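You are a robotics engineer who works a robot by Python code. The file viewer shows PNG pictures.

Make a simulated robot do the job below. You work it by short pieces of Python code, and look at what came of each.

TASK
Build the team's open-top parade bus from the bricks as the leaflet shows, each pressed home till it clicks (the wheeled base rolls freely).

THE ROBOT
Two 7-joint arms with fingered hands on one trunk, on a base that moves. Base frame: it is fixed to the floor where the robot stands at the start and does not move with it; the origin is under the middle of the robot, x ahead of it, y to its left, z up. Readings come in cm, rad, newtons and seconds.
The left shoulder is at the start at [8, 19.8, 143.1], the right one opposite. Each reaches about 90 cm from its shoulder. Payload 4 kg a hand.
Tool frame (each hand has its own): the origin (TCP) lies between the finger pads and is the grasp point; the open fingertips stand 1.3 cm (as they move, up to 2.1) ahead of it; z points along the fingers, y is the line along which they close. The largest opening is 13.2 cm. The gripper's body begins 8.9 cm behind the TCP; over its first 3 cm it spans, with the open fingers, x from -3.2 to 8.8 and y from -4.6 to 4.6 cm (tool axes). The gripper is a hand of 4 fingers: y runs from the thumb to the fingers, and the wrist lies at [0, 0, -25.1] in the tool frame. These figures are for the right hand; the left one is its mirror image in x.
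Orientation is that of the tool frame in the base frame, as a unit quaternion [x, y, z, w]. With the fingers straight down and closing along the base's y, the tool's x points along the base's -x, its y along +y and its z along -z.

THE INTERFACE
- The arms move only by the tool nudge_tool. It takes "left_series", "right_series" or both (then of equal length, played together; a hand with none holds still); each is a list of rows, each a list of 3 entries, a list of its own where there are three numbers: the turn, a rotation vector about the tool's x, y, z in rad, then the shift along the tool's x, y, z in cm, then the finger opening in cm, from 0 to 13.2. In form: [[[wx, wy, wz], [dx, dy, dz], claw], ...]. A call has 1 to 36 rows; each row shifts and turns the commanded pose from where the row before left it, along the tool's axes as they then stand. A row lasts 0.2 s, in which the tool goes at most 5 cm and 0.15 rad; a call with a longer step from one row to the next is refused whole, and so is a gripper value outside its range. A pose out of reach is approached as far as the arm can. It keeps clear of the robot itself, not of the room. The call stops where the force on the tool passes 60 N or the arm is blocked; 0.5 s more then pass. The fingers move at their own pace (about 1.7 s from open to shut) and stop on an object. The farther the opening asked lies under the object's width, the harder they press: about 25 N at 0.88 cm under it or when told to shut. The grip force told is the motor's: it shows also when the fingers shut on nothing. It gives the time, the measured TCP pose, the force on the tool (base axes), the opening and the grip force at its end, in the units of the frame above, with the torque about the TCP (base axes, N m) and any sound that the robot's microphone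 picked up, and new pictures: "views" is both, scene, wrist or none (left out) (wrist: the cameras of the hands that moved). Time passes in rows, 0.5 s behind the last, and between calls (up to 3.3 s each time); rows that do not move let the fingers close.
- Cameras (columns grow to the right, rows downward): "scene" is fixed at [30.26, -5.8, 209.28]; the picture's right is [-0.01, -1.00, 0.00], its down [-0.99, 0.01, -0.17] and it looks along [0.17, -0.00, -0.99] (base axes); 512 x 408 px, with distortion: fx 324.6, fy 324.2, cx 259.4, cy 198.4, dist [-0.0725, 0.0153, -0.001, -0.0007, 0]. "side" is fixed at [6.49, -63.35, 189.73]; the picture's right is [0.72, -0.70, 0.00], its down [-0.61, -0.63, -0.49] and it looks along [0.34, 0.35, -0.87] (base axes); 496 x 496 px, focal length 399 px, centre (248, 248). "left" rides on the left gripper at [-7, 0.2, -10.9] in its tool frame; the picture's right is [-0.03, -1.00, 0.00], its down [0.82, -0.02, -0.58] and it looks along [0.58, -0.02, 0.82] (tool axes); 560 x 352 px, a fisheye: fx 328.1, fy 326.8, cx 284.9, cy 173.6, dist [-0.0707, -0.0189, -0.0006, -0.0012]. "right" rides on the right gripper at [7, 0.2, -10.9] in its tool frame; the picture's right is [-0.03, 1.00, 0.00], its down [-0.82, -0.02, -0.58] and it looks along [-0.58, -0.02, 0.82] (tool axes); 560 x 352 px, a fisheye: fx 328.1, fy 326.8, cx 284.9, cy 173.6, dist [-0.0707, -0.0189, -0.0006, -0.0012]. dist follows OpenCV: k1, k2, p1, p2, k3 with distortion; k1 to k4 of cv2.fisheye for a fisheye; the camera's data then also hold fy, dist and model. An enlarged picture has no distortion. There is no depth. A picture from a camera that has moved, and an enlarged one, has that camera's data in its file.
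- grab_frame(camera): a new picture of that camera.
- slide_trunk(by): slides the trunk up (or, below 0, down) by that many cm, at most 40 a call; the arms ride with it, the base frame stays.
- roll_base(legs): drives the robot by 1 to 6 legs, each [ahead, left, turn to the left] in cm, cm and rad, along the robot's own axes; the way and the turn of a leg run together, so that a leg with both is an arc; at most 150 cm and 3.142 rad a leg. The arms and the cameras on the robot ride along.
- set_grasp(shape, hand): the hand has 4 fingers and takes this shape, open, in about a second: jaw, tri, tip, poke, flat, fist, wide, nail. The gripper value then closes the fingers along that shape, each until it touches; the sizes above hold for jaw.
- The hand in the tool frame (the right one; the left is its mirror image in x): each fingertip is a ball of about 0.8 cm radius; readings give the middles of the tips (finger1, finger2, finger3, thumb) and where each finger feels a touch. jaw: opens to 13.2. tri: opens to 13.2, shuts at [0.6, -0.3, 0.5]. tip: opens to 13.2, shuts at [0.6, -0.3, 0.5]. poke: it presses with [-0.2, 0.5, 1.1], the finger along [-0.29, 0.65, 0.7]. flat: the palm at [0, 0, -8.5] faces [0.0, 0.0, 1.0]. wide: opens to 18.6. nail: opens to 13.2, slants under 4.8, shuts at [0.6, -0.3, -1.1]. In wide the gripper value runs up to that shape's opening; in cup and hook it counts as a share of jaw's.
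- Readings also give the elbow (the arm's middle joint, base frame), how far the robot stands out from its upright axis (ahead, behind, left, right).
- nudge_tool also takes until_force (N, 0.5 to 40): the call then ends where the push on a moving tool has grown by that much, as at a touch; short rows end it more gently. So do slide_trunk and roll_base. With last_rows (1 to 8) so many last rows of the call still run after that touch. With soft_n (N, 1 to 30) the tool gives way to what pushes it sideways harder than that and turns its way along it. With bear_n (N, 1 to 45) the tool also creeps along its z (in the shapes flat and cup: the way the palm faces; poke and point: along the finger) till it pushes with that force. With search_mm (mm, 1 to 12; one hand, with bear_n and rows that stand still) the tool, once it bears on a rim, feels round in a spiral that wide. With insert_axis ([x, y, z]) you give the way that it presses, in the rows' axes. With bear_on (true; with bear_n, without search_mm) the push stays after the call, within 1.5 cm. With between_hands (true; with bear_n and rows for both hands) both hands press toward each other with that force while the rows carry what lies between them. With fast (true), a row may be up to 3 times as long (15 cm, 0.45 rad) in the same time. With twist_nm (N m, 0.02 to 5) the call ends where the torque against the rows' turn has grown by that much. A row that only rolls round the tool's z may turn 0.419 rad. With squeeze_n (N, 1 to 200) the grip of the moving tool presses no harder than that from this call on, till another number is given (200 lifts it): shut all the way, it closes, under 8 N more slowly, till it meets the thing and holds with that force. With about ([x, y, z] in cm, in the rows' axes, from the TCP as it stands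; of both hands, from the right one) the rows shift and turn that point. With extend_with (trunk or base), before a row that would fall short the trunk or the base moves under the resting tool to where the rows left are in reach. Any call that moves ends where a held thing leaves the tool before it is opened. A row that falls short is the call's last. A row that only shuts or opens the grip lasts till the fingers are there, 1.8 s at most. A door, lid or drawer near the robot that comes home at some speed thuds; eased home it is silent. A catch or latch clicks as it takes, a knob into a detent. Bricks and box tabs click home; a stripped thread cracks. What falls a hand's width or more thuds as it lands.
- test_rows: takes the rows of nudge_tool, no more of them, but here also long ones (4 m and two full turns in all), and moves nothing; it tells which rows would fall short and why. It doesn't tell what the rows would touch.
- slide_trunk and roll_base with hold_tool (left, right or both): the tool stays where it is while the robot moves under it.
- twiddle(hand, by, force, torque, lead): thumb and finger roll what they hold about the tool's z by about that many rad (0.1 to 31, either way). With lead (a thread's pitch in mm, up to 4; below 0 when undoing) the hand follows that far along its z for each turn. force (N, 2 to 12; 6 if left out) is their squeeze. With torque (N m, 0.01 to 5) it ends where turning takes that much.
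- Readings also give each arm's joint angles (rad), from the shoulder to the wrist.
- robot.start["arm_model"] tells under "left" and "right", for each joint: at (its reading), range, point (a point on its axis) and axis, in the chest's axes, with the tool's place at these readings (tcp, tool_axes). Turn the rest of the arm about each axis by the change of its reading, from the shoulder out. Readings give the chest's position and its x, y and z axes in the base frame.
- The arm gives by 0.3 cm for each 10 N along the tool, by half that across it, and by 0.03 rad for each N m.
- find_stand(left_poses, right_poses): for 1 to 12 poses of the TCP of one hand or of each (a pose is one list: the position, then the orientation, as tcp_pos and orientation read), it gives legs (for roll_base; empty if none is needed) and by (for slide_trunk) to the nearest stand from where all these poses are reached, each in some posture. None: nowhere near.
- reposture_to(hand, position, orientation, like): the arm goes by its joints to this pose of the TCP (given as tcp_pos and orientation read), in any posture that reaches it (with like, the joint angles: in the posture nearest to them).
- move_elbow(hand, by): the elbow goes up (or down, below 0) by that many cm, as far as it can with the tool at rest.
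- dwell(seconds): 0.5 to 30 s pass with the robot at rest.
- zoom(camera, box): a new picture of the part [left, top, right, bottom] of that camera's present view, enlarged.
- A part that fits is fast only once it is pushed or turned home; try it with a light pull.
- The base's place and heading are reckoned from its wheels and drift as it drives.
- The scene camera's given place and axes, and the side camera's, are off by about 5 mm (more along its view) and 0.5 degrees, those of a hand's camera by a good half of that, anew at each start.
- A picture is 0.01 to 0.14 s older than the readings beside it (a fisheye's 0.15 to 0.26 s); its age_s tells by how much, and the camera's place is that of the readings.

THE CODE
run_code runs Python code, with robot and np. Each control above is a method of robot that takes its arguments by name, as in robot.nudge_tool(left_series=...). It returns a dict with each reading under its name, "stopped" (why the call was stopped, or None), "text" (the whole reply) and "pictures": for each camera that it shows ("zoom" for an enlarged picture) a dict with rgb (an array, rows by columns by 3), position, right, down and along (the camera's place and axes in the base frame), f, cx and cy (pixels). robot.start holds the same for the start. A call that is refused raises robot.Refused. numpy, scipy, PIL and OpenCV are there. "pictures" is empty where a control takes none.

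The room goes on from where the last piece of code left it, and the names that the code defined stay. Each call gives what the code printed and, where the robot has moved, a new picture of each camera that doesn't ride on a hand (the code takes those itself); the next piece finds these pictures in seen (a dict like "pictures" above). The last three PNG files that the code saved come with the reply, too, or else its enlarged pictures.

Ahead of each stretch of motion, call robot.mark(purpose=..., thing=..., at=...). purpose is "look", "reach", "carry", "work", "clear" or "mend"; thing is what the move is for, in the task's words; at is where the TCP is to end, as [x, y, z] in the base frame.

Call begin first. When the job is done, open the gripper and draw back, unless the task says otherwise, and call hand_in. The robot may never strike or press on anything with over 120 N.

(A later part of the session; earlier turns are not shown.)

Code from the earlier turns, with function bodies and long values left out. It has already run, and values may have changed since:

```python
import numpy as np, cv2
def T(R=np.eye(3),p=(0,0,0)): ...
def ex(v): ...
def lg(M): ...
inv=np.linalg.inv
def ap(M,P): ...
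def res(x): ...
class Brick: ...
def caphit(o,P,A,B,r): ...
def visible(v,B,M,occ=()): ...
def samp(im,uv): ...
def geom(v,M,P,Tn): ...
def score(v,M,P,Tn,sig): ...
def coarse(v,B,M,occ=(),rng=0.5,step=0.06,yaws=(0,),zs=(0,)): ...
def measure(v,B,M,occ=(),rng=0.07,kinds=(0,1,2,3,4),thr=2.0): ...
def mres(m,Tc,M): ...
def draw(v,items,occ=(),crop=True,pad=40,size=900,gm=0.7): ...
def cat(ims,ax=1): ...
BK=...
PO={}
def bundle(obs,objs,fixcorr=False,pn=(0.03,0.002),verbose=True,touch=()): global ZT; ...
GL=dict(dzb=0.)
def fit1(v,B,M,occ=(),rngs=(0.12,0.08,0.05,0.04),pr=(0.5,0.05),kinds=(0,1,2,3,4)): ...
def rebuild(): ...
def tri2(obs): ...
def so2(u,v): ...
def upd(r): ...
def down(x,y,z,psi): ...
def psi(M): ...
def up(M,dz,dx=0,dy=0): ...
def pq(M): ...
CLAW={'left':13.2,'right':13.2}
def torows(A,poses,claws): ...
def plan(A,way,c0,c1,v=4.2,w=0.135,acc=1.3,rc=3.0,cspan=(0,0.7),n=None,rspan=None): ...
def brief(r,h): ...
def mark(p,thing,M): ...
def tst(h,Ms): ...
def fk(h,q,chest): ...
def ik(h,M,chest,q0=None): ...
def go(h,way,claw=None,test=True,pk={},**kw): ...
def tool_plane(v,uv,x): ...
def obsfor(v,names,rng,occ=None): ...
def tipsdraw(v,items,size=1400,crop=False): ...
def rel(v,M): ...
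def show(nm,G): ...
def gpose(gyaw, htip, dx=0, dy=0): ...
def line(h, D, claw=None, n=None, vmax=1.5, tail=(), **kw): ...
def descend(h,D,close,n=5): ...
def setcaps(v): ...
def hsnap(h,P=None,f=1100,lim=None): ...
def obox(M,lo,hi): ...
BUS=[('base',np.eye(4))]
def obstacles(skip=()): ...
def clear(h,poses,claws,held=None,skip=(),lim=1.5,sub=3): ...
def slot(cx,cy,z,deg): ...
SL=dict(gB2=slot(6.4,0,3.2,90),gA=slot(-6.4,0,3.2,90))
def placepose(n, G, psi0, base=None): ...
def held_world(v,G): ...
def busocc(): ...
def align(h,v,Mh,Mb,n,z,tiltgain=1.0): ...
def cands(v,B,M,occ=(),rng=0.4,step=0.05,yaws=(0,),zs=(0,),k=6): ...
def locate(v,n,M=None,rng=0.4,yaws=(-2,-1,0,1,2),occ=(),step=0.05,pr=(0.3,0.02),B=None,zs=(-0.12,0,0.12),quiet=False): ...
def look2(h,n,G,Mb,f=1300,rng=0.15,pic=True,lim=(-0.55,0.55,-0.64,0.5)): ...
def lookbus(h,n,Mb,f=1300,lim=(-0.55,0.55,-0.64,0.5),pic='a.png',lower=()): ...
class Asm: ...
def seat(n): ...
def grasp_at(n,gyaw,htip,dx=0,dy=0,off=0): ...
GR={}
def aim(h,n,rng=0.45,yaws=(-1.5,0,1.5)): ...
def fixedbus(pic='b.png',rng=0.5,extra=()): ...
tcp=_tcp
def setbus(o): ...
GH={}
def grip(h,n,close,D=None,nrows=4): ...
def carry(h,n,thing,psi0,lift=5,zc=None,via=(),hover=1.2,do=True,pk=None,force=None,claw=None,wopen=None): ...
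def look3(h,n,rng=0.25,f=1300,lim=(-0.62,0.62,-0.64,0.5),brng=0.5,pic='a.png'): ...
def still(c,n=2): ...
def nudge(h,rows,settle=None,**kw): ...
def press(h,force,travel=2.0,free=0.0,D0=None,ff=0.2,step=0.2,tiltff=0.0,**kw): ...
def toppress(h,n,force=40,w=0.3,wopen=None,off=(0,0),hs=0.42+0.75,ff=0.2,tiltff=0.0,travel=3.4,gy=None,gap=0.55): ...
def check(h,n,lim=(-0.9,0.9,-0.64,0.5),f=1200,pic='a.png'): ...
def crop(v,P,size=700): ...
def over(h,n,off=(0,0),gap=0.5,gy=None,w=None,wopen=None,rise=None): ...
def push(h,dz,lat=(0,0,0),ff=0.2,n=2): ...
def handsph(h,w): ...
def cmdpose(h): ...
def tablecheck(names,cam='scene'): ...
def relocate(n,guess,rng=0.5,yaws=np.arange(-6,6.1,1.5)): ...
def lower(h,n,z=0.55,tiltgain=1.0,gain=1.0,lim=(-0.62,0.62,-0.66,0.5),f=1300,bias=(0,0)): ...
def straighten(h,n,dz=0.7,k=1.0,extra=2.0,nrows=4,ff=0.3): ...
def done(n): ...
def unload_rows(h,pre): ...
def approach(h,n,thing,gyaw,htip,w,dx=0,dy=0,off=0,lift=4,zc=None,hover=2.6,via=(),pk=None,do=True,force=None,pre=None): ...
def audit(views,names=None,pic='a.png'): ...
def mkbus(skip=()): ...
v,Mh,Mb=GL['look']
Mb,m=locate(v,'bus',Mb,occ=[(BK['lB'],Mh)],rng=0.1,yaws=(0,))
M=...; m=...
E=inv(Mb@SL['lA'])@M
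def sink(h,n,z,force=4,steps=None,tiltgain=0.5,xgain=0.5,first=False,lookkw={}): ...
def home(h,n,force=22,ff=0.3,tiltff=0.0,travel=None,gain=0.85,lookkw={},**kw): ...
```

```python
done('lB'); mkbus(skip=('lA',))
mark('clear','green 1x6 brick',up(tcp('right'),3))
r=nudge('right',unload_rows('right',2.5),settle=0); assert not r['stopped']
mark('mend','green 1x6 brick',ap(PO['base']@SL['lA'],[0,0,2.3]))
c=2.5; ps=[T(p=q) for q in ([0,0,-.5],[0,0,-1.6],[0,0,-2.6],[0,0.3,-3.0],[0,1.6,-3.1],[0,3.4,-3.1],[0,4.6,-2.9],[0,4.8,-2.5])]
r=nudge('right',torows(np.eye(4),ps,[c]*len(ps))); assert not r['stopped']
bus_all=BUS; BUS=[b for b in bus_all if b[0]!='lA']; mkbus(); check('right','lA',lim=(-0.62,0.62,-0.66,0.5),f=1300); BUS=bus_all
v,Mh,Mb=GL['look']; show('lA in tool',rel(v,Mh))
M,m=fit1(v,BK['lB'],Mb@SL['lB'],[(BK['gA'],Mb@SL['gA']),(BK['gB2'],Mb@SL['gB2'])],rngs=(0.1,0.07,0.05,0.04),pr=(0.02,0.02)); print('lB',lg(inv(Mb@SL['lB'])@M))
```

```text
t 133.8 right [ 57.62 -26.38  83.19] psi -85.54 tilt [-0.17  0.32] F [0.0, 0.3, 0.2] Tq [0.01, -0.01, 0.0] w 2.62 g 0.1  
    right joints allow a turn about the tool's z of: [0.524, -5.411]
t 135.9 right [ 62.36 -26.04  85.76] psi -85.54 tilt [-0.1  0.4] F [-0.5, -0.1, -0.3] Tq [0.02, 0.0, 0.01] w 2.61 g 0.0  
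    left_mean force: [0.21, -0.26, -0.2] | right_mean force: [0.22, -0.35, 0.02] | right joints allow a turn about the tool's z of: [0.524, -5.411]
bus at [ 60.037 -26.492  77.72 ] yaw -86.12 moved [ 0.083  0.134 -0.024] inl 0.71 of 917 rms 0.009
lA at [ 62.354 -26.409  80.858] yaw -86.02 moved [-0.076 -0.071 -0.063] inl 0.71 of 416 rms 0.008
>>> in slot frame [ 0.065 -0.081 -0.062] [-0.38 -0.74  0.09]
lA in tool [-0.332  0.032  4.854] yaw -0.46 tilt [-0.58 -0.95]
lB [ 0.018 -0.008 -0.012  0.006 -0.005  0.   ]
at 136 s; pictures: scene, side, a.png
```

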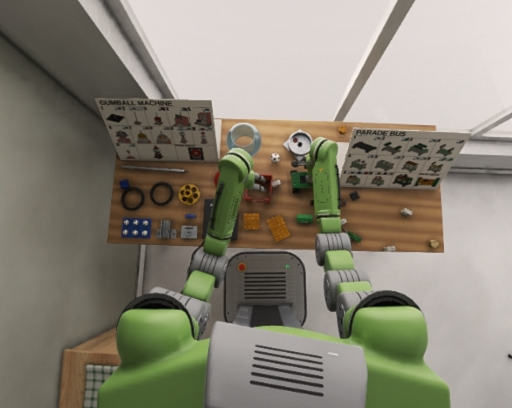

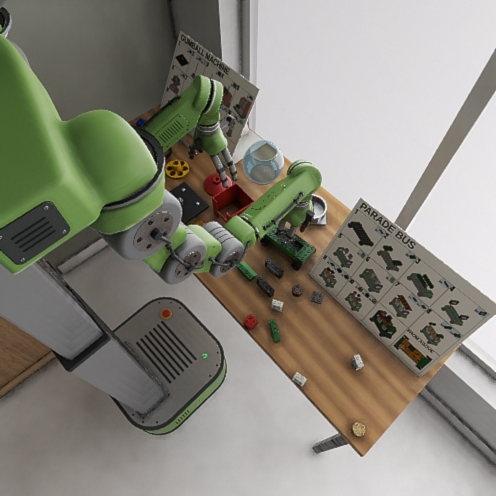

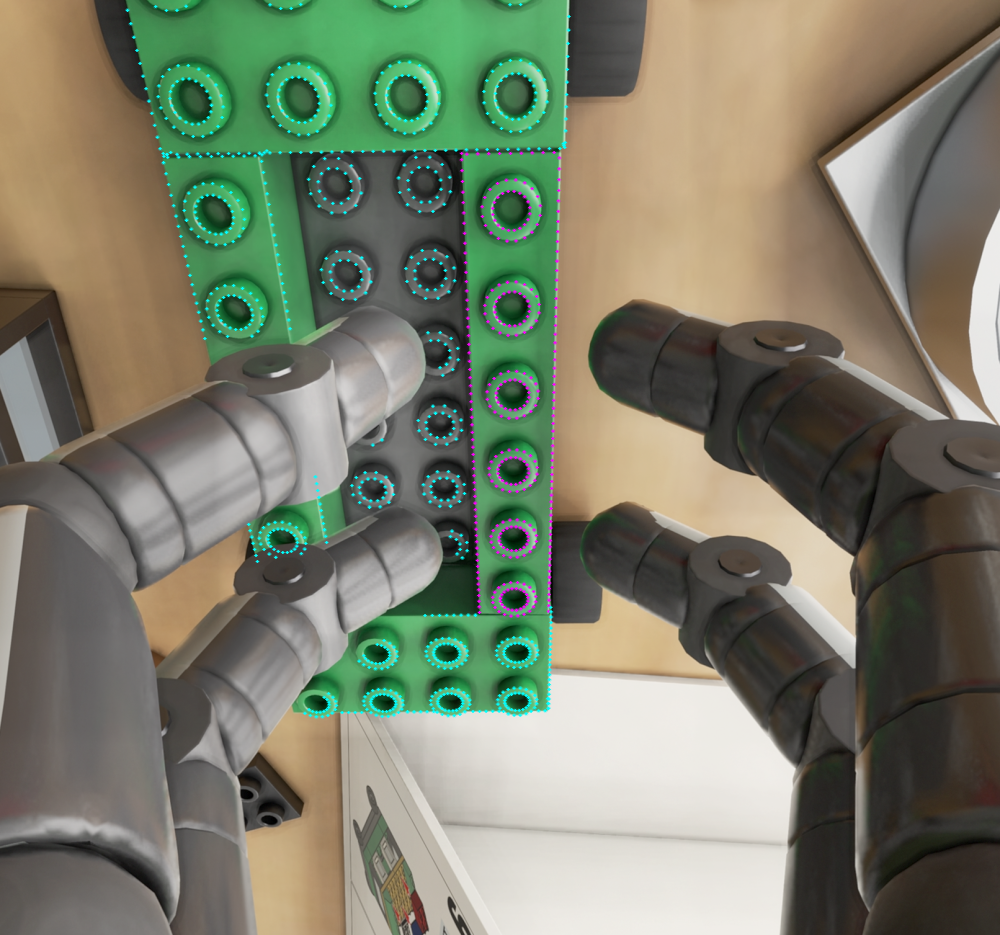

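```python
BUS=[b for b in bus_all if b[0]!='lA']; mkbus()
GR['lA']=gpose(0,1.85); D=rel(v,Mb@SL['lA']@T(p=[0,-0.05,0]))@GR['lA']; print(lg(D))
r=descend('right',D,0.4,n=4); print(r['right_fingertips'])
GH['lA']=inv(GR['lA']); look3('right','lA',rng=0.3);
```

```text
[-0.259  0.071  2.442  0.003 -0.004  0.01 ]
t 138.7 right [ 62.41 -26.28  83.25] psi -85.95 tilt [-0.17  0.32] F [0.2, -0.4, -0.4] Tq [0.0, -0.03, -0.03] w 1.2 g 24.0  
    left_mean force: [0.08, -0.03, 0.11] | right_mean force: [-0.14, -0.15, 0.38] | right_touch: [[1.76, 0.65, 0.47], [-1.85, 0.76, 0.56], [-1.8, -0.79, 0.42], [1.91, -0.8, 0.46]] | right joints allow a turn about the tool's z of: [0.524, -5.585]
[[1.79, 1.23, 0.49], [-1.84, 1.25, 0.53], [-1.82, -1.29, 0.41], [1.93, -1.31, 0.35]]
lA at [ 62.308 -26.419  81.089] yaw -85.87 moved [-0.017 -0.074 -0.017] inl 0.72 of 366 rms 0.008
bus at [ 59.944 -26.536  77.909] yaw -85.95 moved [-0.009  0.09   0.165] inl 0.68 of 833 rms 0.009
held [-0.073 -0.022  2.367] yaw 0.03 tilt [ 0.36 -0.49]
>>> in slot frame [ 0.034 -0.041 -0.014] [ 0.66 -0.36  0.08]  bus tilt [-0.14  0.3 ]
at 139 s; pictures: scene, side, a.png
```

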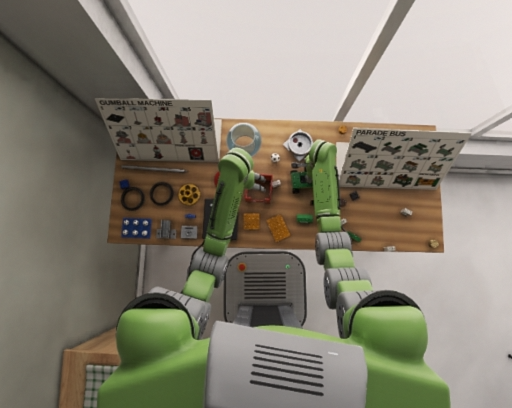

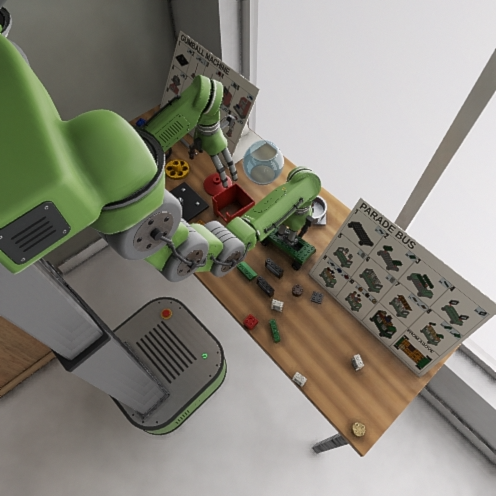

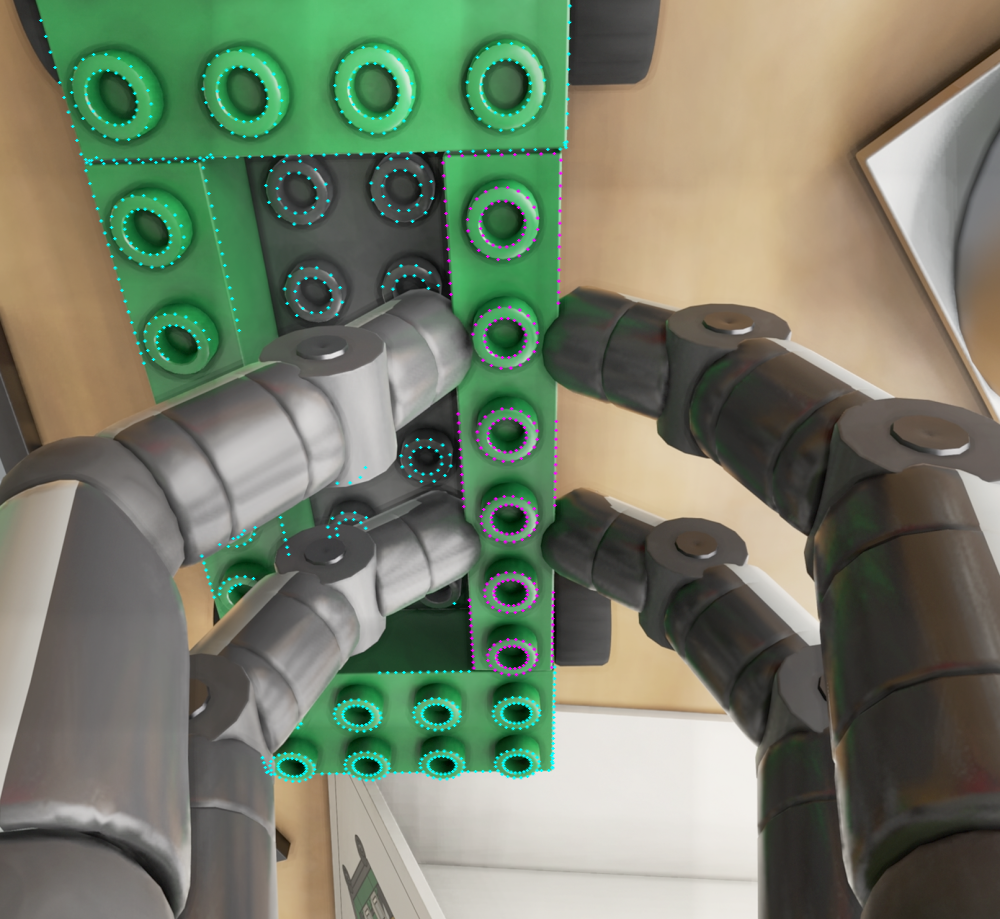

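```python
GL['E'][2]=0.03
home('right','lA',21,ff=0.27)
```

```text
t 140.8 right [ 62.55 -26.32  83.25] psi -86.02 tilt [-0.67  0.63] F [0.0, 0.0, 3.2] Tq [0.02, 0.0, 0.01] w 1.38 g 24.8 STOP stopped in row 8 (right hand): the force on the tool changed by as much as was asked; the commanded pose now lies on the row's line, as far along as the tool got
    right_touch: [[1.72, 0.76, 0.51], [-1.79, 0.8, 0.4], [-1.86, -0.89, 0.46], [1.84, -0.8, 0.36]] | right joints allow a turn about the tool's z of: [0.524, -5.585] | heard: click | stopped in row 8 (right hand): the force on the tool changed by as much as was asked; the commanded pose now lies on the row's line, as far along as the tool got
[[1.79, 1.23, 0.49], [-1.85, 1.11, 0.43], [-1.82, -1.29, 0.41], [1.93, -1.31, 0.35]]
lA at [ 62.159 -26.458  80.957] yaw -86.07 moved [-0.042 -0.007  0.075] inl 0.72 of 367 rms 0.008
bus at [ 59.793 -26.585  77.795] yaw -86.10 moved [-0.16   0.042  0.051] inl 0.68 of 830 rms 0.009
held [-0.077 -0.064  2.291] yaw -0.08 tilt [-1.57 -0.73]
>>> in slot frame [ 0.031 -0.043 -0.029] [-0.74 -0.32  0.03]  bus tilt [-0.21  0.07]
CLICK
at 141 s; pictures: scene, side, a.png
```

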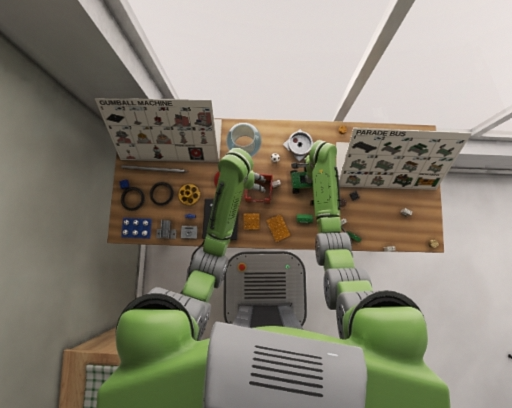

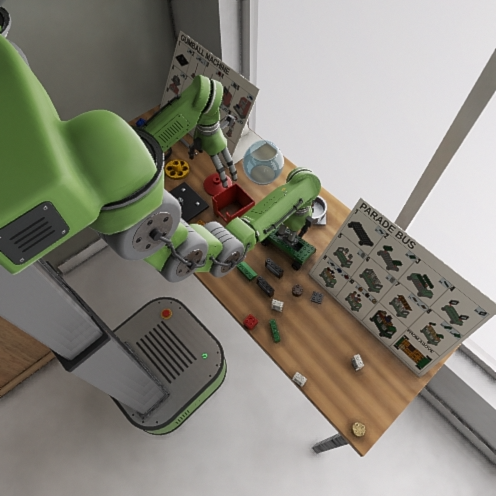

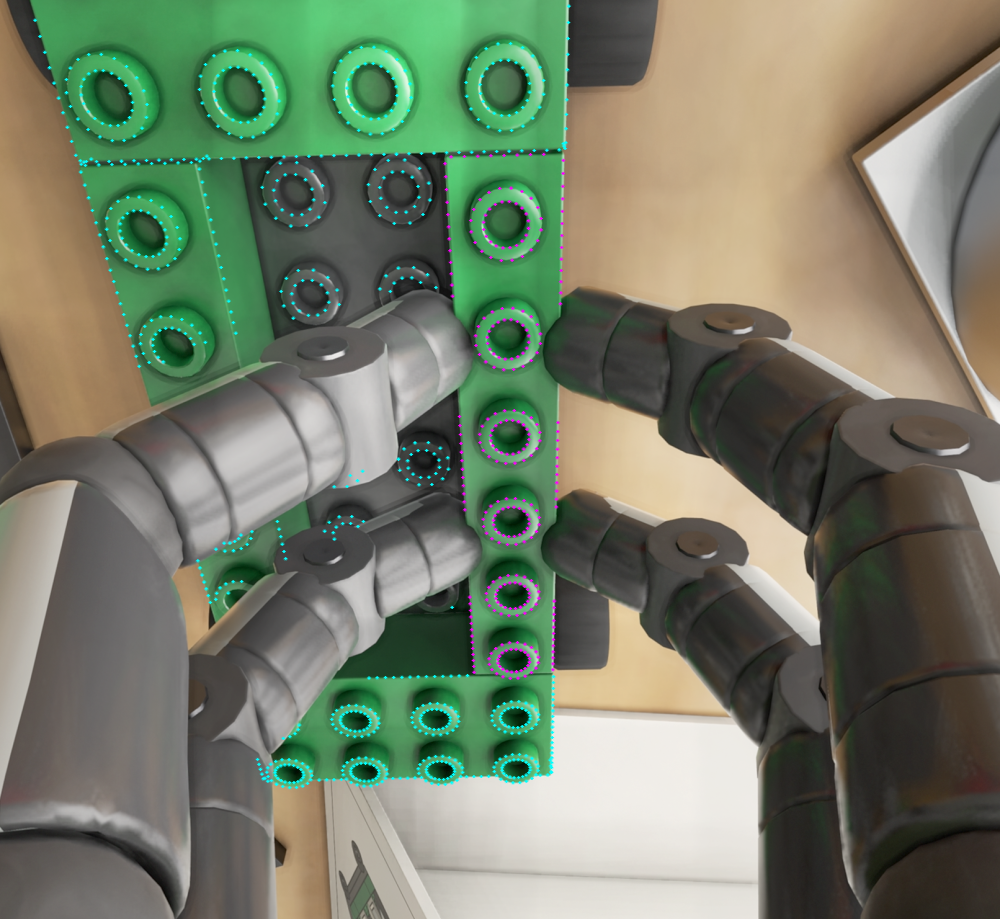

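```python
s=open('mot.py').read(); i=s.index('def plan('); j=s.index('def brief(')
exec(s[i:j].replace("ra=min(rc*2,la*(0.6 if i==1 else .5));rb=min(rc*2,lb*(0.6 if i==len(P)-2 else .5))","ra=min(rc*2,la*(0.35 if i==1 else .5));rb=min(rc*2,lb*(0.5 if i==len(P)-2 else .5))").replace("min(0.25,np.linalg.norm(P[1]-P[0])*0.4/L)","min(0.35,np.linalg.norm(P[1]-P[0])*0.65/L)").replace("acc=1.3","acc=1.0"))
done('lA')
approach('right','kA','black window',0,3.65,2.8,lift=4.5,zc=87.5,pre=2.6,pk=dict(v=3))
o=fixedbus(); setbus(o); audit([(v,PO['base']) for v,M,m in o]);
```

```text
rows 9 psi -89 way {'bus:lA': (0.15, 0, 0), 'bus:lA^': (0.45, 0, 0), 'bus:lB^': (0.66, 0, 3), 'bus:base^': (0.82, 0, 0), 'bus:lB': (0.83, 0, 2)}
at grasp {'bus:lB': (0.81, 1, 37), 'bus:lB^': (0.82, 1, 38)}
t 142.4 right [ 62.42 -26.42  83.21] psi -86.03 tilt [0. 0.] F [0.1, 0.7, 0.1] Tq [0.0, -0.05, 0.01] w 2.59 g 0.1  
    right joints allow a turn about the tool's z of: [0.524, -5.585]
t 144.7 right [ 50.75 -29.58  84.54] psi -89.35 tilt [ 0.49 -0.16] F [-0.1, -0.1, 0.4] Tq [-0.04, -0.02, -0.03] w 2.7 g 0.0  
    left_mean force: [0.18, -0.33, -0.03] | right_mean force: [0.14, 0.5, -0.2] | right joints allow a turn about the tool's z of: [0.524, -5.411]
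kA at [ 50.605 -29.348  77.653] yaw -89.29 moved [-0.131  0.087 -0.09 ] inl 0.72 of 320 rms 0.009
brick [0.185 0.121 6.827] yaw 0.16 tilt [ 0.24 -0.38]
to go [ 0.213  0.104  2.677 -0.004 -0.007 -0.003]
bus at [ 60.    -26.723  77.896] yaw -86.17 moved [ 0.207 -0.138  0.152] inl 0.64 of 2298 rms 0.021
bus at [ 60.03  -26.751  77.692] yaw -86.10 moved [ 0.237 -0.167 -0.051] inl 0.41 of 2234 rms 0.019
bus [ 60.033 -26.753 -86.193  -0.031]
  base [-0.019  0.086 -0.027] [1.17 0.43 0.14]  sd z 0.017 [0.75 0.34] [np.float64(0.78), np.float64(0.39)]
   gB2 [ 0.024 -0.009 -0.053] [-0.16 -0.14 -0.16]  sd z 0.016 [0.42 0.25] [np.float64(0.42), np.float64(0.81)]
    gA [ 0.075 -0.046 -0.06 ] [-0.86 -2.32 -0.46]  sd z 0.022 [0.5  0.37] [np.float64(0.86), np.float64(0.1)]
    lB [ 0.017  0.027 -0.007] [ 1.13 -0.52 -0.3 ]  sd z 0.017 [0.67 0.26] [np.float64(0.68), np.float64(0.28)]
    lA [-0.002 -0.149 -0.011] [-3.46  0.02 -0.  ]  sd z 0.019 [0.59 0.46] [np.float64(0.88), np.float64(0.55)]
at 145 s; pictures: scene, side, a.png, b.png
```

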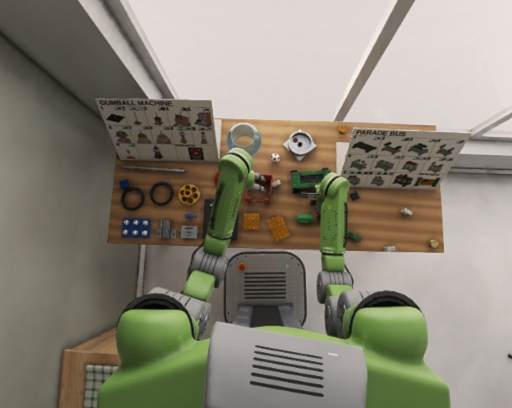

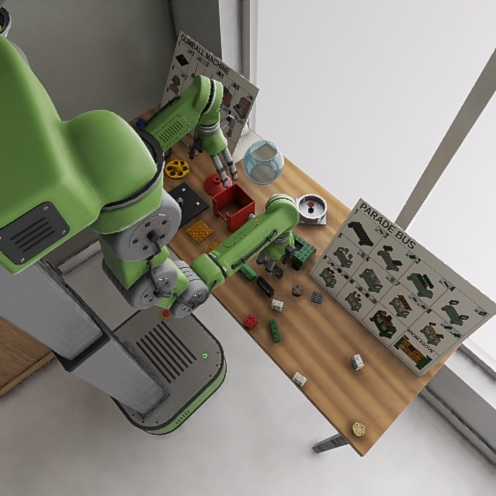

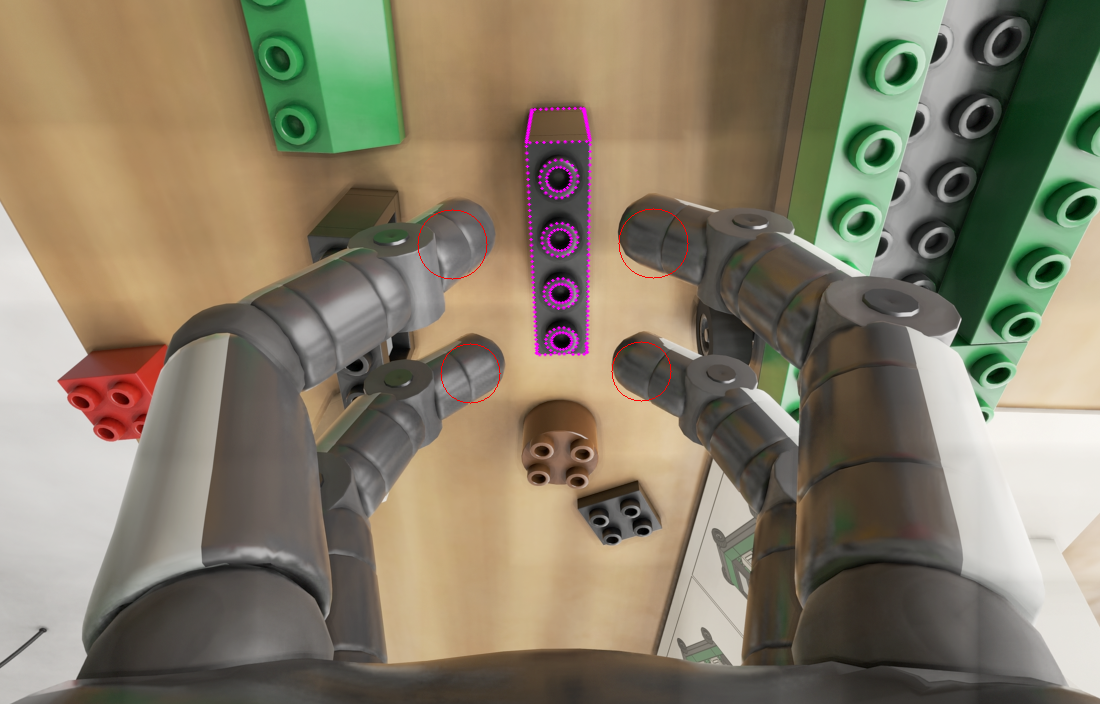

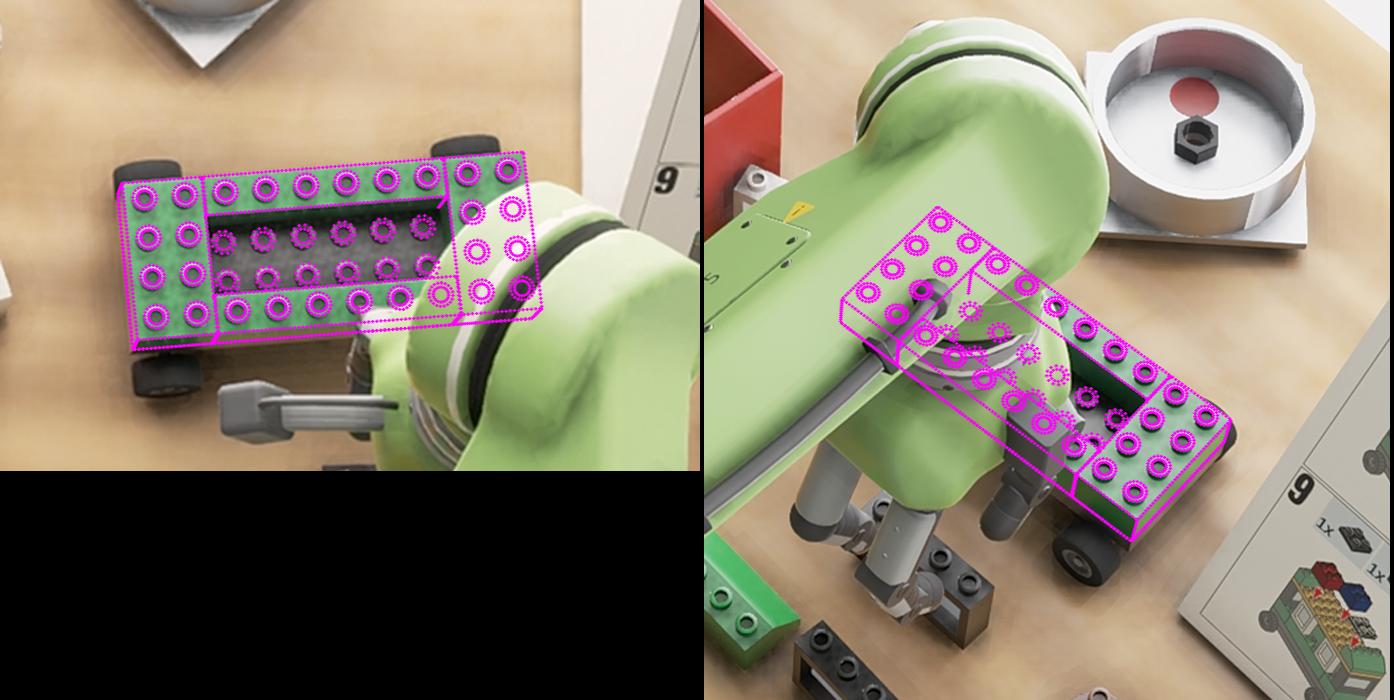

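```python
v=grip('right','kA',0.4)
SL['kA']=slot(7.2,0,5.12,90); SL['kB']=slot(-7.2,0,5.12,90)
GL['w']=1.5
carry('right','kA','black window',4,lift=7.5,zc=90,hover=1.2,do=False)
```

```text
t 147.5 right [ 50.63 -29.15  81.99] psi -89.35 tilt [ 0.49 -0.65] F [-0.4, 0.8, 0.8] Tq [0.0, 0.03, -0.01] w 1.13 g 20.6  
    left_mean force: [-0.05, 0.08, 0.03] | right_mean force: [0.04, 0.03, 0.08] | right_touch: [[1.73, 0.94, 0.49], [-1.77, 0.87, 0.43], [-1.8, -0.72, 0.51], [1.92, -0.75, 0.46]] | right joints allow a turn about the tool's z of: [0.524, -5.411]
[[1.8, 1.36, 0.52], [-1.8, 1.31, 0.5], [-1.8, -1.18, 0.56], [1.94, -1.2, 0.51]]
kA at [ 50.553 -29.293  77.91 ] yaw -89.63 moved [ 0.088 -0.     0.038] inl 0.69 of 279 rms 0.009
held [-0.001  0.087  4.111] yaw -0.17 tilt [-0.09  0.38]
rows 18 psi 4 way {'leaflet': (0.76, 16, 3), 'bus:gB2^': (0.78, 16, 62)}
at seat {'leaflet': (0.02, 1, 3)}
at 148 s; pictures: scene, side, a.png
```

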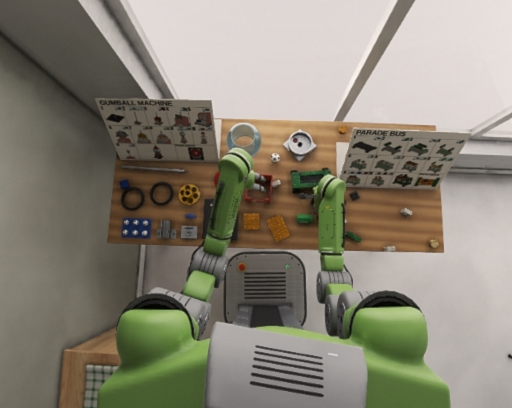

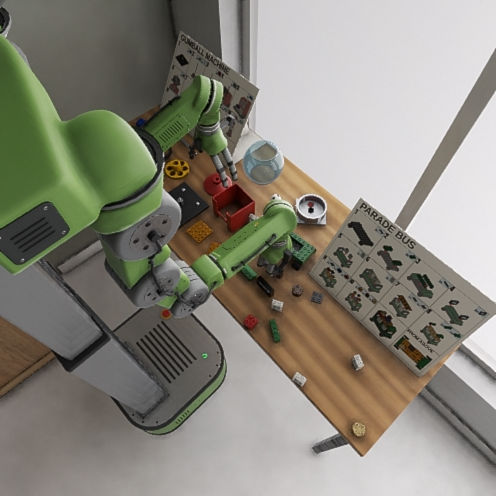

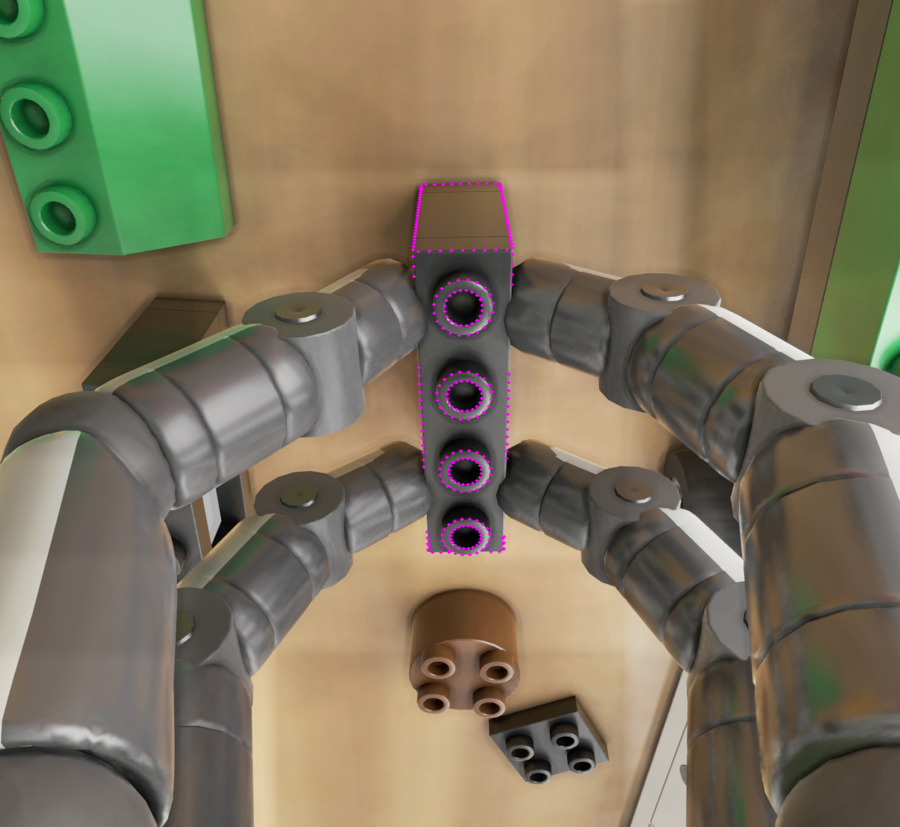

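```python
SL['kA']=slot(-7.2,0,5.12,90); SL['kB']=slot(7.2,0,5.12,90)
carry('right','kA','black window',4,lift=7.5,zc=90,hover=1.2);
```

```text
rows 18 psi 4 way {'bus:gA^': (0.78, 16, 60)}
at seat {}
t 151.6 right [ 59.42 -19.93  88.08] psi 3.78 tilt [ 0.24 -0.34] F [0.2, -0.2, 0.7] Tq [0.02, 0.03, 0.0] w 1.13 g 20.1  
    left_mean force: [0.02, 0.17, -0.07] | right_mean force: [0.59, 0.2, -0.04] | right_touch: [[1.76, 0.9, 0.54], [-1.8, 0.94, 0.43], [-1.82, -0.71, 0.44], [1.84, -0.73, 0.48]] | right joints allow a turn about the tool's z of: [1.92, -4.014]
[[1.8, 1.36, 0.52], [-1.8, 1.31, 0.5], [-1.8, -1.18, 0.56], [1.94, -1.2, 0.51]]
kA at [ 59.468 -19.831  83.987] yaw 3.70 moved [-0.021  0.008  0.046] inl 0.70 of 279 rms 0.008
bus at [ 59.899 -26.805  77.737] yaw -86.15 moved [-0.134 -0.052 -0.007] inl 0.65 of 846 rms 0.009
held [0.018 0.097 4.065] yaw -0.18 tilt [0.04 0.48]
>>> in slot frame [ 0.078 -0.211  1.128] [-0.24  0.49 -0.14]  bus tilt [0.36 0.02]
at 152 s; pictures: scene, side, a.png
```

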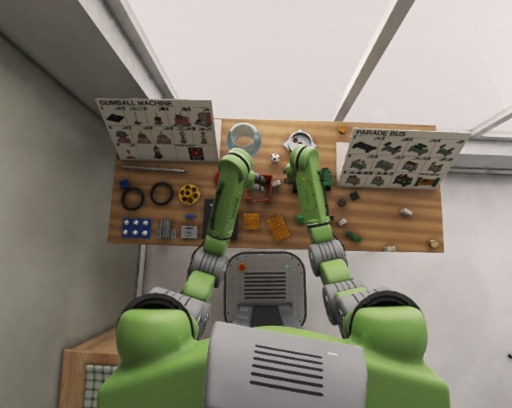

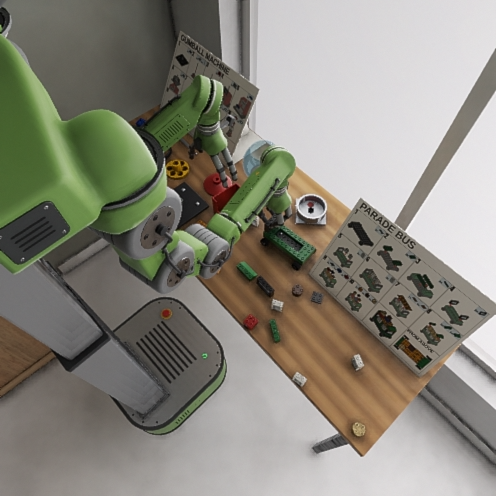

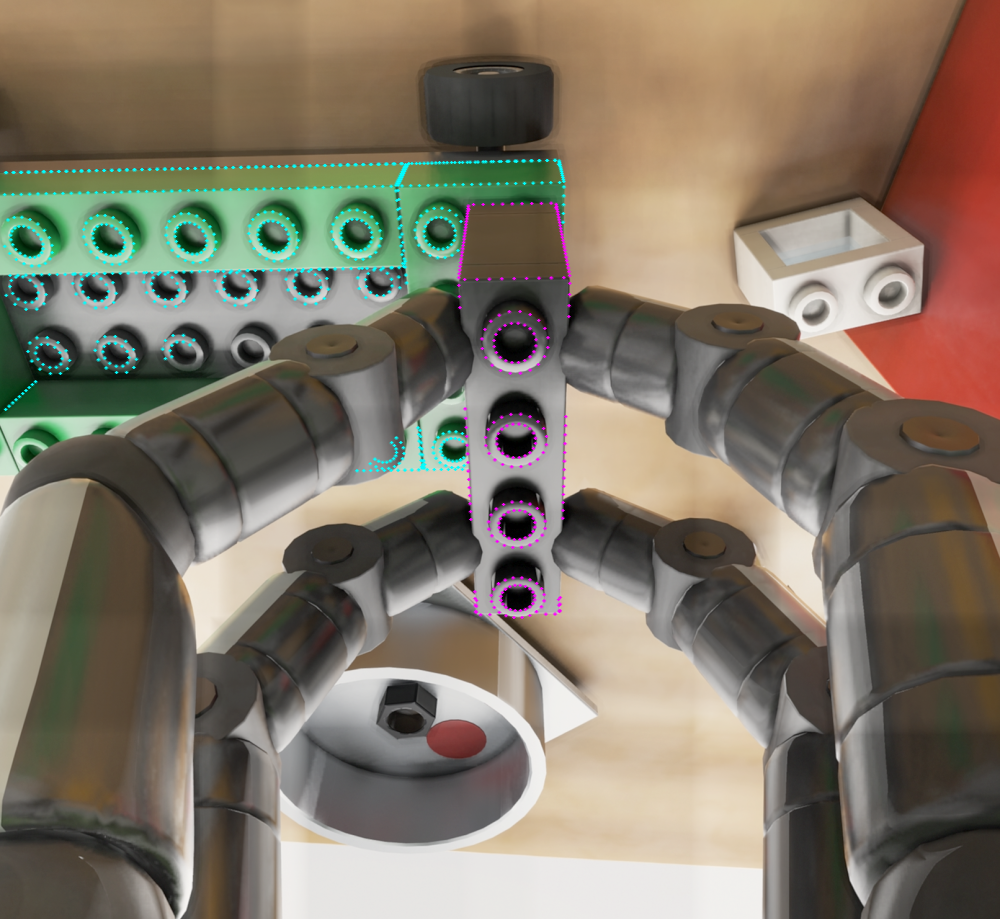

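```python
lower('right','kA',z=0.56,gain=0.85,tiltgain=0.7,lim=(-0.85,0.85,-0.64,0.5));
```

```text
move [ 0.091  0.17   0.568 -0.003 -0.006 -0.002]
t 152.7 right [ 59.43 -19.65  87.59] psi 4.36 tilt [-0.2  -0.81] F [0.4, 0.3, -0.5] Tq [0.0, -0.01, 0.04] w 1.13 g 19.9  
    left_mean force: [0.07, -0.28, -0.22] | right_mean force: [0.29, 0.28, -0.24] | right_touch: [[1.78, 0.8, 0.47], [-1.78, 0.81, 0.38], [-1.83, -0.75, 0.45], [1.82, -0.71, 0.59]] | right joints allow a turn about the tool's z of: [1.92, -4.014]
kA at [ 59.378 -19.531  83.515] yaw 4.24 moved [ 0.023 -0.006 -0.023] inl 0.71 of 279 rms 0.008
bus at [ 59.878 -26.746  77.86 ] yaw -86.03 moved [-0.154  0.007  0.117] inl 0.65 of 1144 rms 0.009
held [-0.004  0.089  4.088] yaw -0.17 tilt [-0.11  0.41]
>>> in slot frame [0.033 0.028 0.54 ] [ 0.14 -0.18  0.27]  bus tilt [ 0.33 -0.04]
at 153 s; pictures: scene, side, a.png
```

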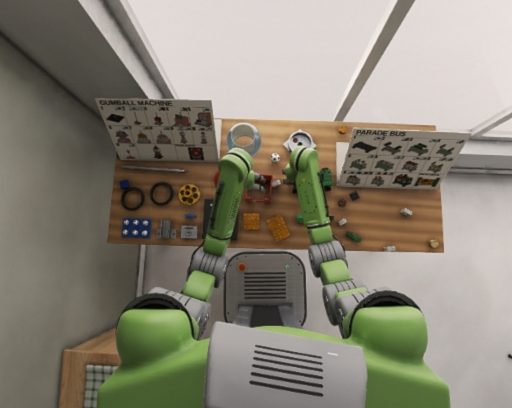

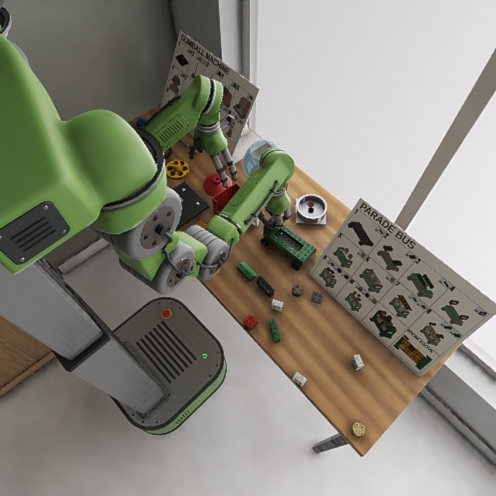

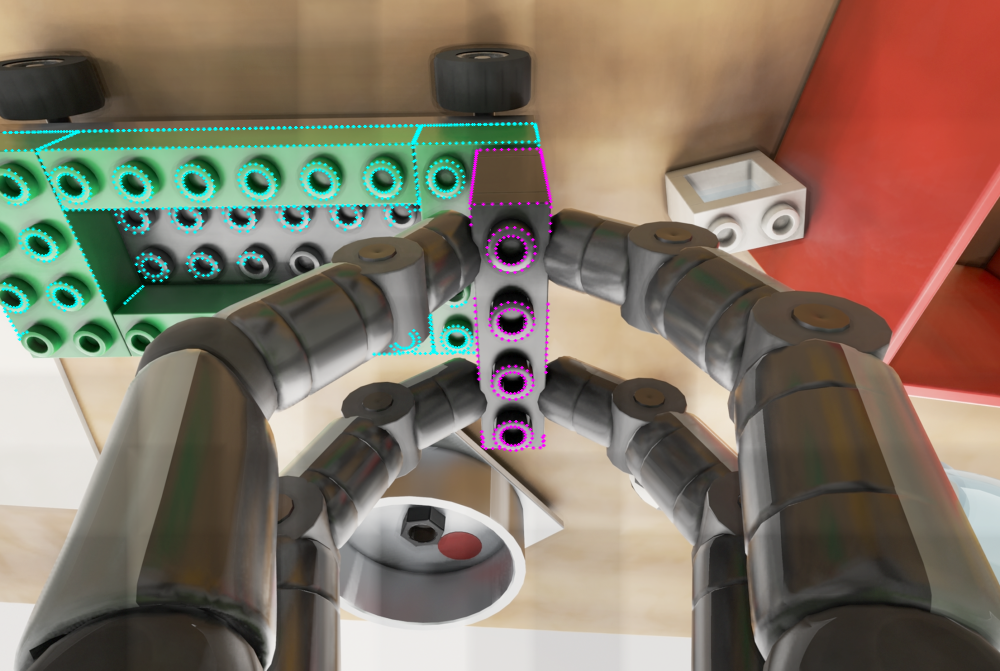

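```python
def staged(h,n,first,step=0.25,fmax=16,ff=0.3,nmax=5,lookkw={},tipmax=1.5):
    mark('work',GL['thing'],up(tcp(h),-GL['E'][2])); z=GL['E'][2]; free=max(0,z-0.33)
    for i in range(nmax):
        dz=first if i==0 else step
        r,ck,F=push(h,dz,ff=ff*(max(0,dz-free)/dz if i==0 else 1),n=max(1,int(round(dz/0.25))))
        look3(h,n,rng=0.2,**lookkw); tip=np.degrees(lg(inv(PO['base'])@GL['look'][2])[3:5])
        if ck or F>fmax or r['stopped'] or np.abs(tip).max()>tipmax or np.abs(np.degrees(GL['E'][3:5])).max()>3: break
    GL['click']=ck; print('CLICK' if ck else 'no click')
staged('right','kA',0.6,lookkw=dict(lim=(-0.85,0.85,-0.64,0.5)))
```

```text
t 153.4 right [ 59.34 -19.63  87.24] psi 4.36 tilt [-0.2  -0.81] F [-0.2, 0.2, 4.4] Tq [-0.01, 0.03, -0.03] w 1.14 g 20.5  
    right_touch: [[1.84, 0.92, 0.47], [-1.73, 0.91, 0.36], [-1.81, -0.73, 0.45], [1.9, -0.69, 0.52]] | right joints allow a turn about the tool's z of: [1.92, -4.014]
kA at [ 59.397 -19.445  83.228] yaw 3.89 moved [-0.015 -0.004  0.027] inl 0.72 of 279 rms 0.008
bus at [ 59.873 -26.629  77.794] yaw -86.19 moved [-0.159  0.124  0.05 ] inl 0.66 of 1129 rms 0.009
held [0.01  0.086 4.061] yaw -0.34 tilt [-0.17  0.65]
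>>> in slot frame [0.027 0.001 0.313] [0.07 0.03 0.08]  bus tilt [0.27 0.01]
t 153.9 right [ 59.34 -19.4   87.13] psi 4.36 tilt [-0.19 -0.93] F [-1.7, -0.1, 8.0] Tq [0.02, 0.05, -0.01] w 1.13 g 20.3  
    right_touch: [[1.84, 0.94, 0.54], [-1.78, 0.81, 0.44], [-1.77, -0.74, 0.53], [1.93, -0.71, 0.52]] | right joints allow a turn about the tool's z of: [1.92, -4.014]
kA at [ 59.337 -19.484  83.241] yaw 4.05 moved [-0.004  0.004  0.031] inl 0.72 of 278 rms 0.008
bus at [ 59.845 -26.671  77.833] yaw -86.01 moved [-0.188  0.082  0.089] inl 0.65 of 1121 rms 0.009
held [0.013 0.09  4.03 ] yaw -0.33 tilt [-0.04  0.6 ]
>>> in slot frame [0.023 0.002 0.292] [ 0.22 -0.07  0.07]  bus tilt [ 0.32 -0.03]
t 154.5 right [ 59.46 -19.59  86.99] psi 4.24 tilt [-0.19 -1.04] F [-1.1, 0.2, 10.4] Tq [-0.02, 0.05, -0.05] w 1.13 g 20.8  
    right_touch: [[1.8, 0.86, 0.54], [-1.8, 0.86, 0.41], [-1.76, -0.72, 0.48], [1.85, -0.66, 0.54]] | right joints allow a turn about the tool's z of: [1.92, -4.014]
kA at [ 59.462 -19.502  83.   ] yaw 4.02 moved [ 0.026  0.008 -0.   ] inl 0.72 of 279 rms 0.008
bus at [ 59.954 -26.69   77.761] yaw -86.05 moved [-0.078  0.063  0.017] inl 0.65 of 1099 rms 0.010
held [-0.014  0.096  4.031] yaw -0.38 tilt [0.14 0.25]
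>>> in slot frame [0.03  0.004 0.121] [ 0.4  -0.45  0.07]  bus tilt [ 0.28 -0.01]
t 155.1 right [ 59.36 -19.56  86.87] psi 4.24 tilt [-0.19 -1.15] F [-0.3, -0.7, 11.7] Tq [0.03, 0.06, -0.04] w 1.12 g 21.5  
    right_touch: [[1.77, 0.88, 0.43], [-1.79, 0.78, 0.44], [-1.82, -0.71, 0.38], [1.92, -0.73, 0.48]] | right joints allow a turn about the tool's z of: [1.92, -4.014] | heard: click
kA at [ 59.496 -19.372  82.933] yaw 4.00 moved [-0.04  -0.031  0.027] inl 0.72 of 279 rms 0.008
bus at [ 59.998 -26.564  77.834] yaw -86.02 moved [-0.035  0.189  0.09 ] inl 0.64 of 1080 rms 0.010
held [0.027 0.069 4.003] yaw -0.39 tilt [-0.43  1.06]
>>> in slot frame [ 0.03   0.003 -0.011] [-0.14  0.23  0.02]  bus tilt [ 0.36 -0.08]
CLICK
at 155 s; pictures: scene, side, a.png
```

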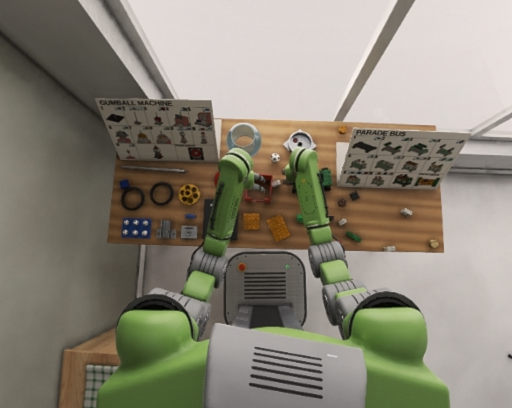

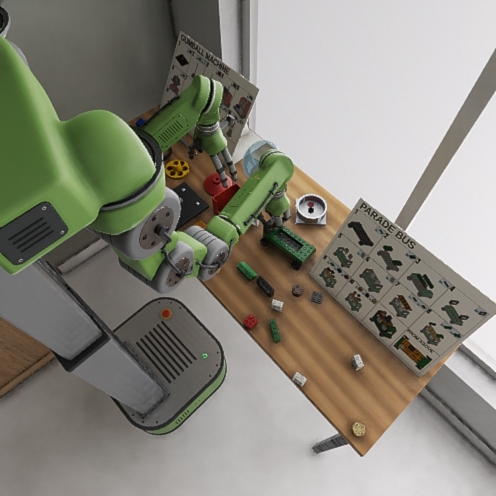

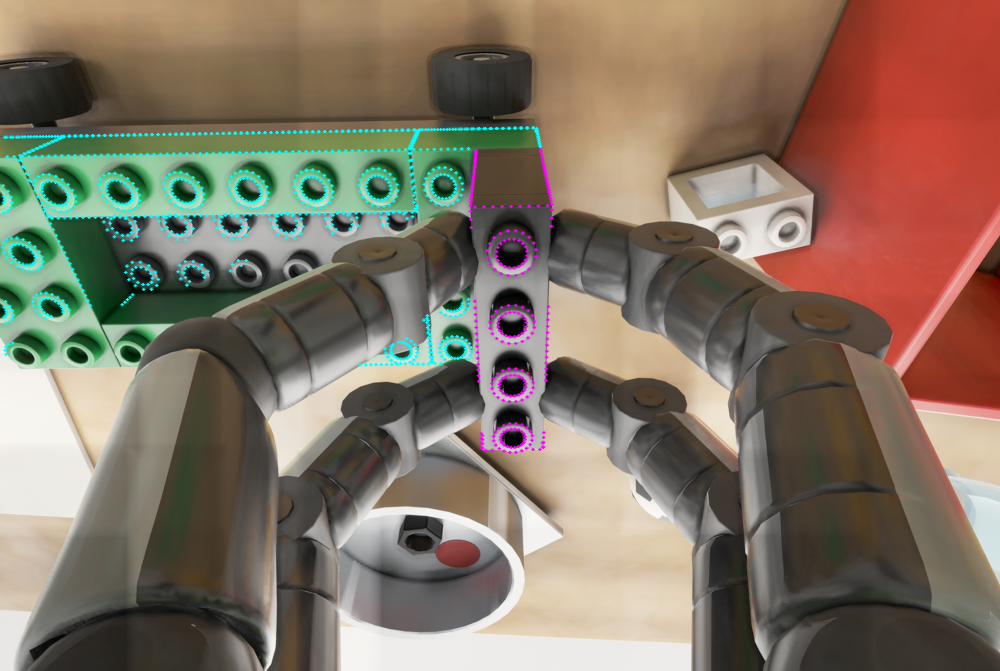

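```python
done('kA')
def rollbus(h,d):
    A=tcp(h); ax=A[:3,:3].T@(-PO['base'][:3,0]*d); n=5; u=np.arange(0,n+1)/n; s=np.diff(u*u*(3-2*u))
    mark('carry','wheeled base',A@T(p=ax)); r0=unload_rows(h,None)
    r=nudge(h,r0+[[[0,0,0],[float(x) for x in ax*k],CLAW[h]] for k in s]); PO['base']=PO['base']@T(p=[-d,0,0]); return r
r=rollbus('right',1.3); assert not r['stopped'] and 'pop' not in r['text']
approach('right','kB','black window',0,3.65,2.8,lift=4.2,zc=89,pre=2.6,force=-98)
o=fixedbus(); setbus(o)
```

```text
t 156.8 right [ 59.39 -18.46  86.92] psi 4.24 tilt [-0.31 -0.93] F [0.7, 0.0, 2.0] Tq [-0.04, 0.02, -0.06] w 1.12 g 21.0  
    left_mean force: [0.19, 0.02, 0.47] | right_mean force: [0.64, -0.15, 2.98] | right_touch: [[1.83, 0.86, 0.43], [-1.77, 0.8, 0.43], [-1.87, -0.71, 0.41], [1.89, -0.7, 0.49]] | right joints allow a turn about the tool's z of: [1.92, -4.189]
rows 19 psi -94 way {'bus:kA': (0.14, 0, 33), 'bus:kA^': (0.45, 0, 33)}
at grasp {}
t 158.1 right [ 59.16 -18.48  86.76] psi 4.24 tilt [-0.31 -0.81] F [0.9, 0.6, 0.7] Tq [-0.02, 0.02, -0.01] w 2.61 g 0.1  
    right joints allow a turn about the tool's z of: [1.92, -4.014]
t 162.6 right [ 44.19 -31.85  84.41] psi -93.97 tilt [ 0.07 -0.25] F [0.2, 0.5, 0.5] Tq [-0.01, 0.01, 0.05] w 2.79 g 0.1  
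    left_mean force: [0.25, 0.17, -0.01] | right_mean force: [-0.06, 0.0, -0.23] | right joints allow a turn about the tool's z of: [0.524, -5.411]
kB at [ 44.386 -31.825  77.723] yaw -93.88 moved [-0.048  0.017 -0.021] inl 0.72 of 320 rms 0.008
brick [0.026 0.247 6.848] yaw 0.08 tilt [-0.01 -0.33]
to go [ 0.05   0.247  2.698  0.    -0.006 -0.001]
bus at [ 59.919 -25.476  77.856] yaw -86.01 moved [ 0.012 -0.209  0.112] inl 0.74 of 2499 rms 0.022
bus at [ 59.888 -25.525  77.816] yaw -86.00 moved [-0.02  -0.257  0.072] inl 0.45 of 2359 rms 0.019
bus [ 59.941 -25.495 -86.014  -0.016]
at 163 s; pictures: scene, side, a.png, b.png
```

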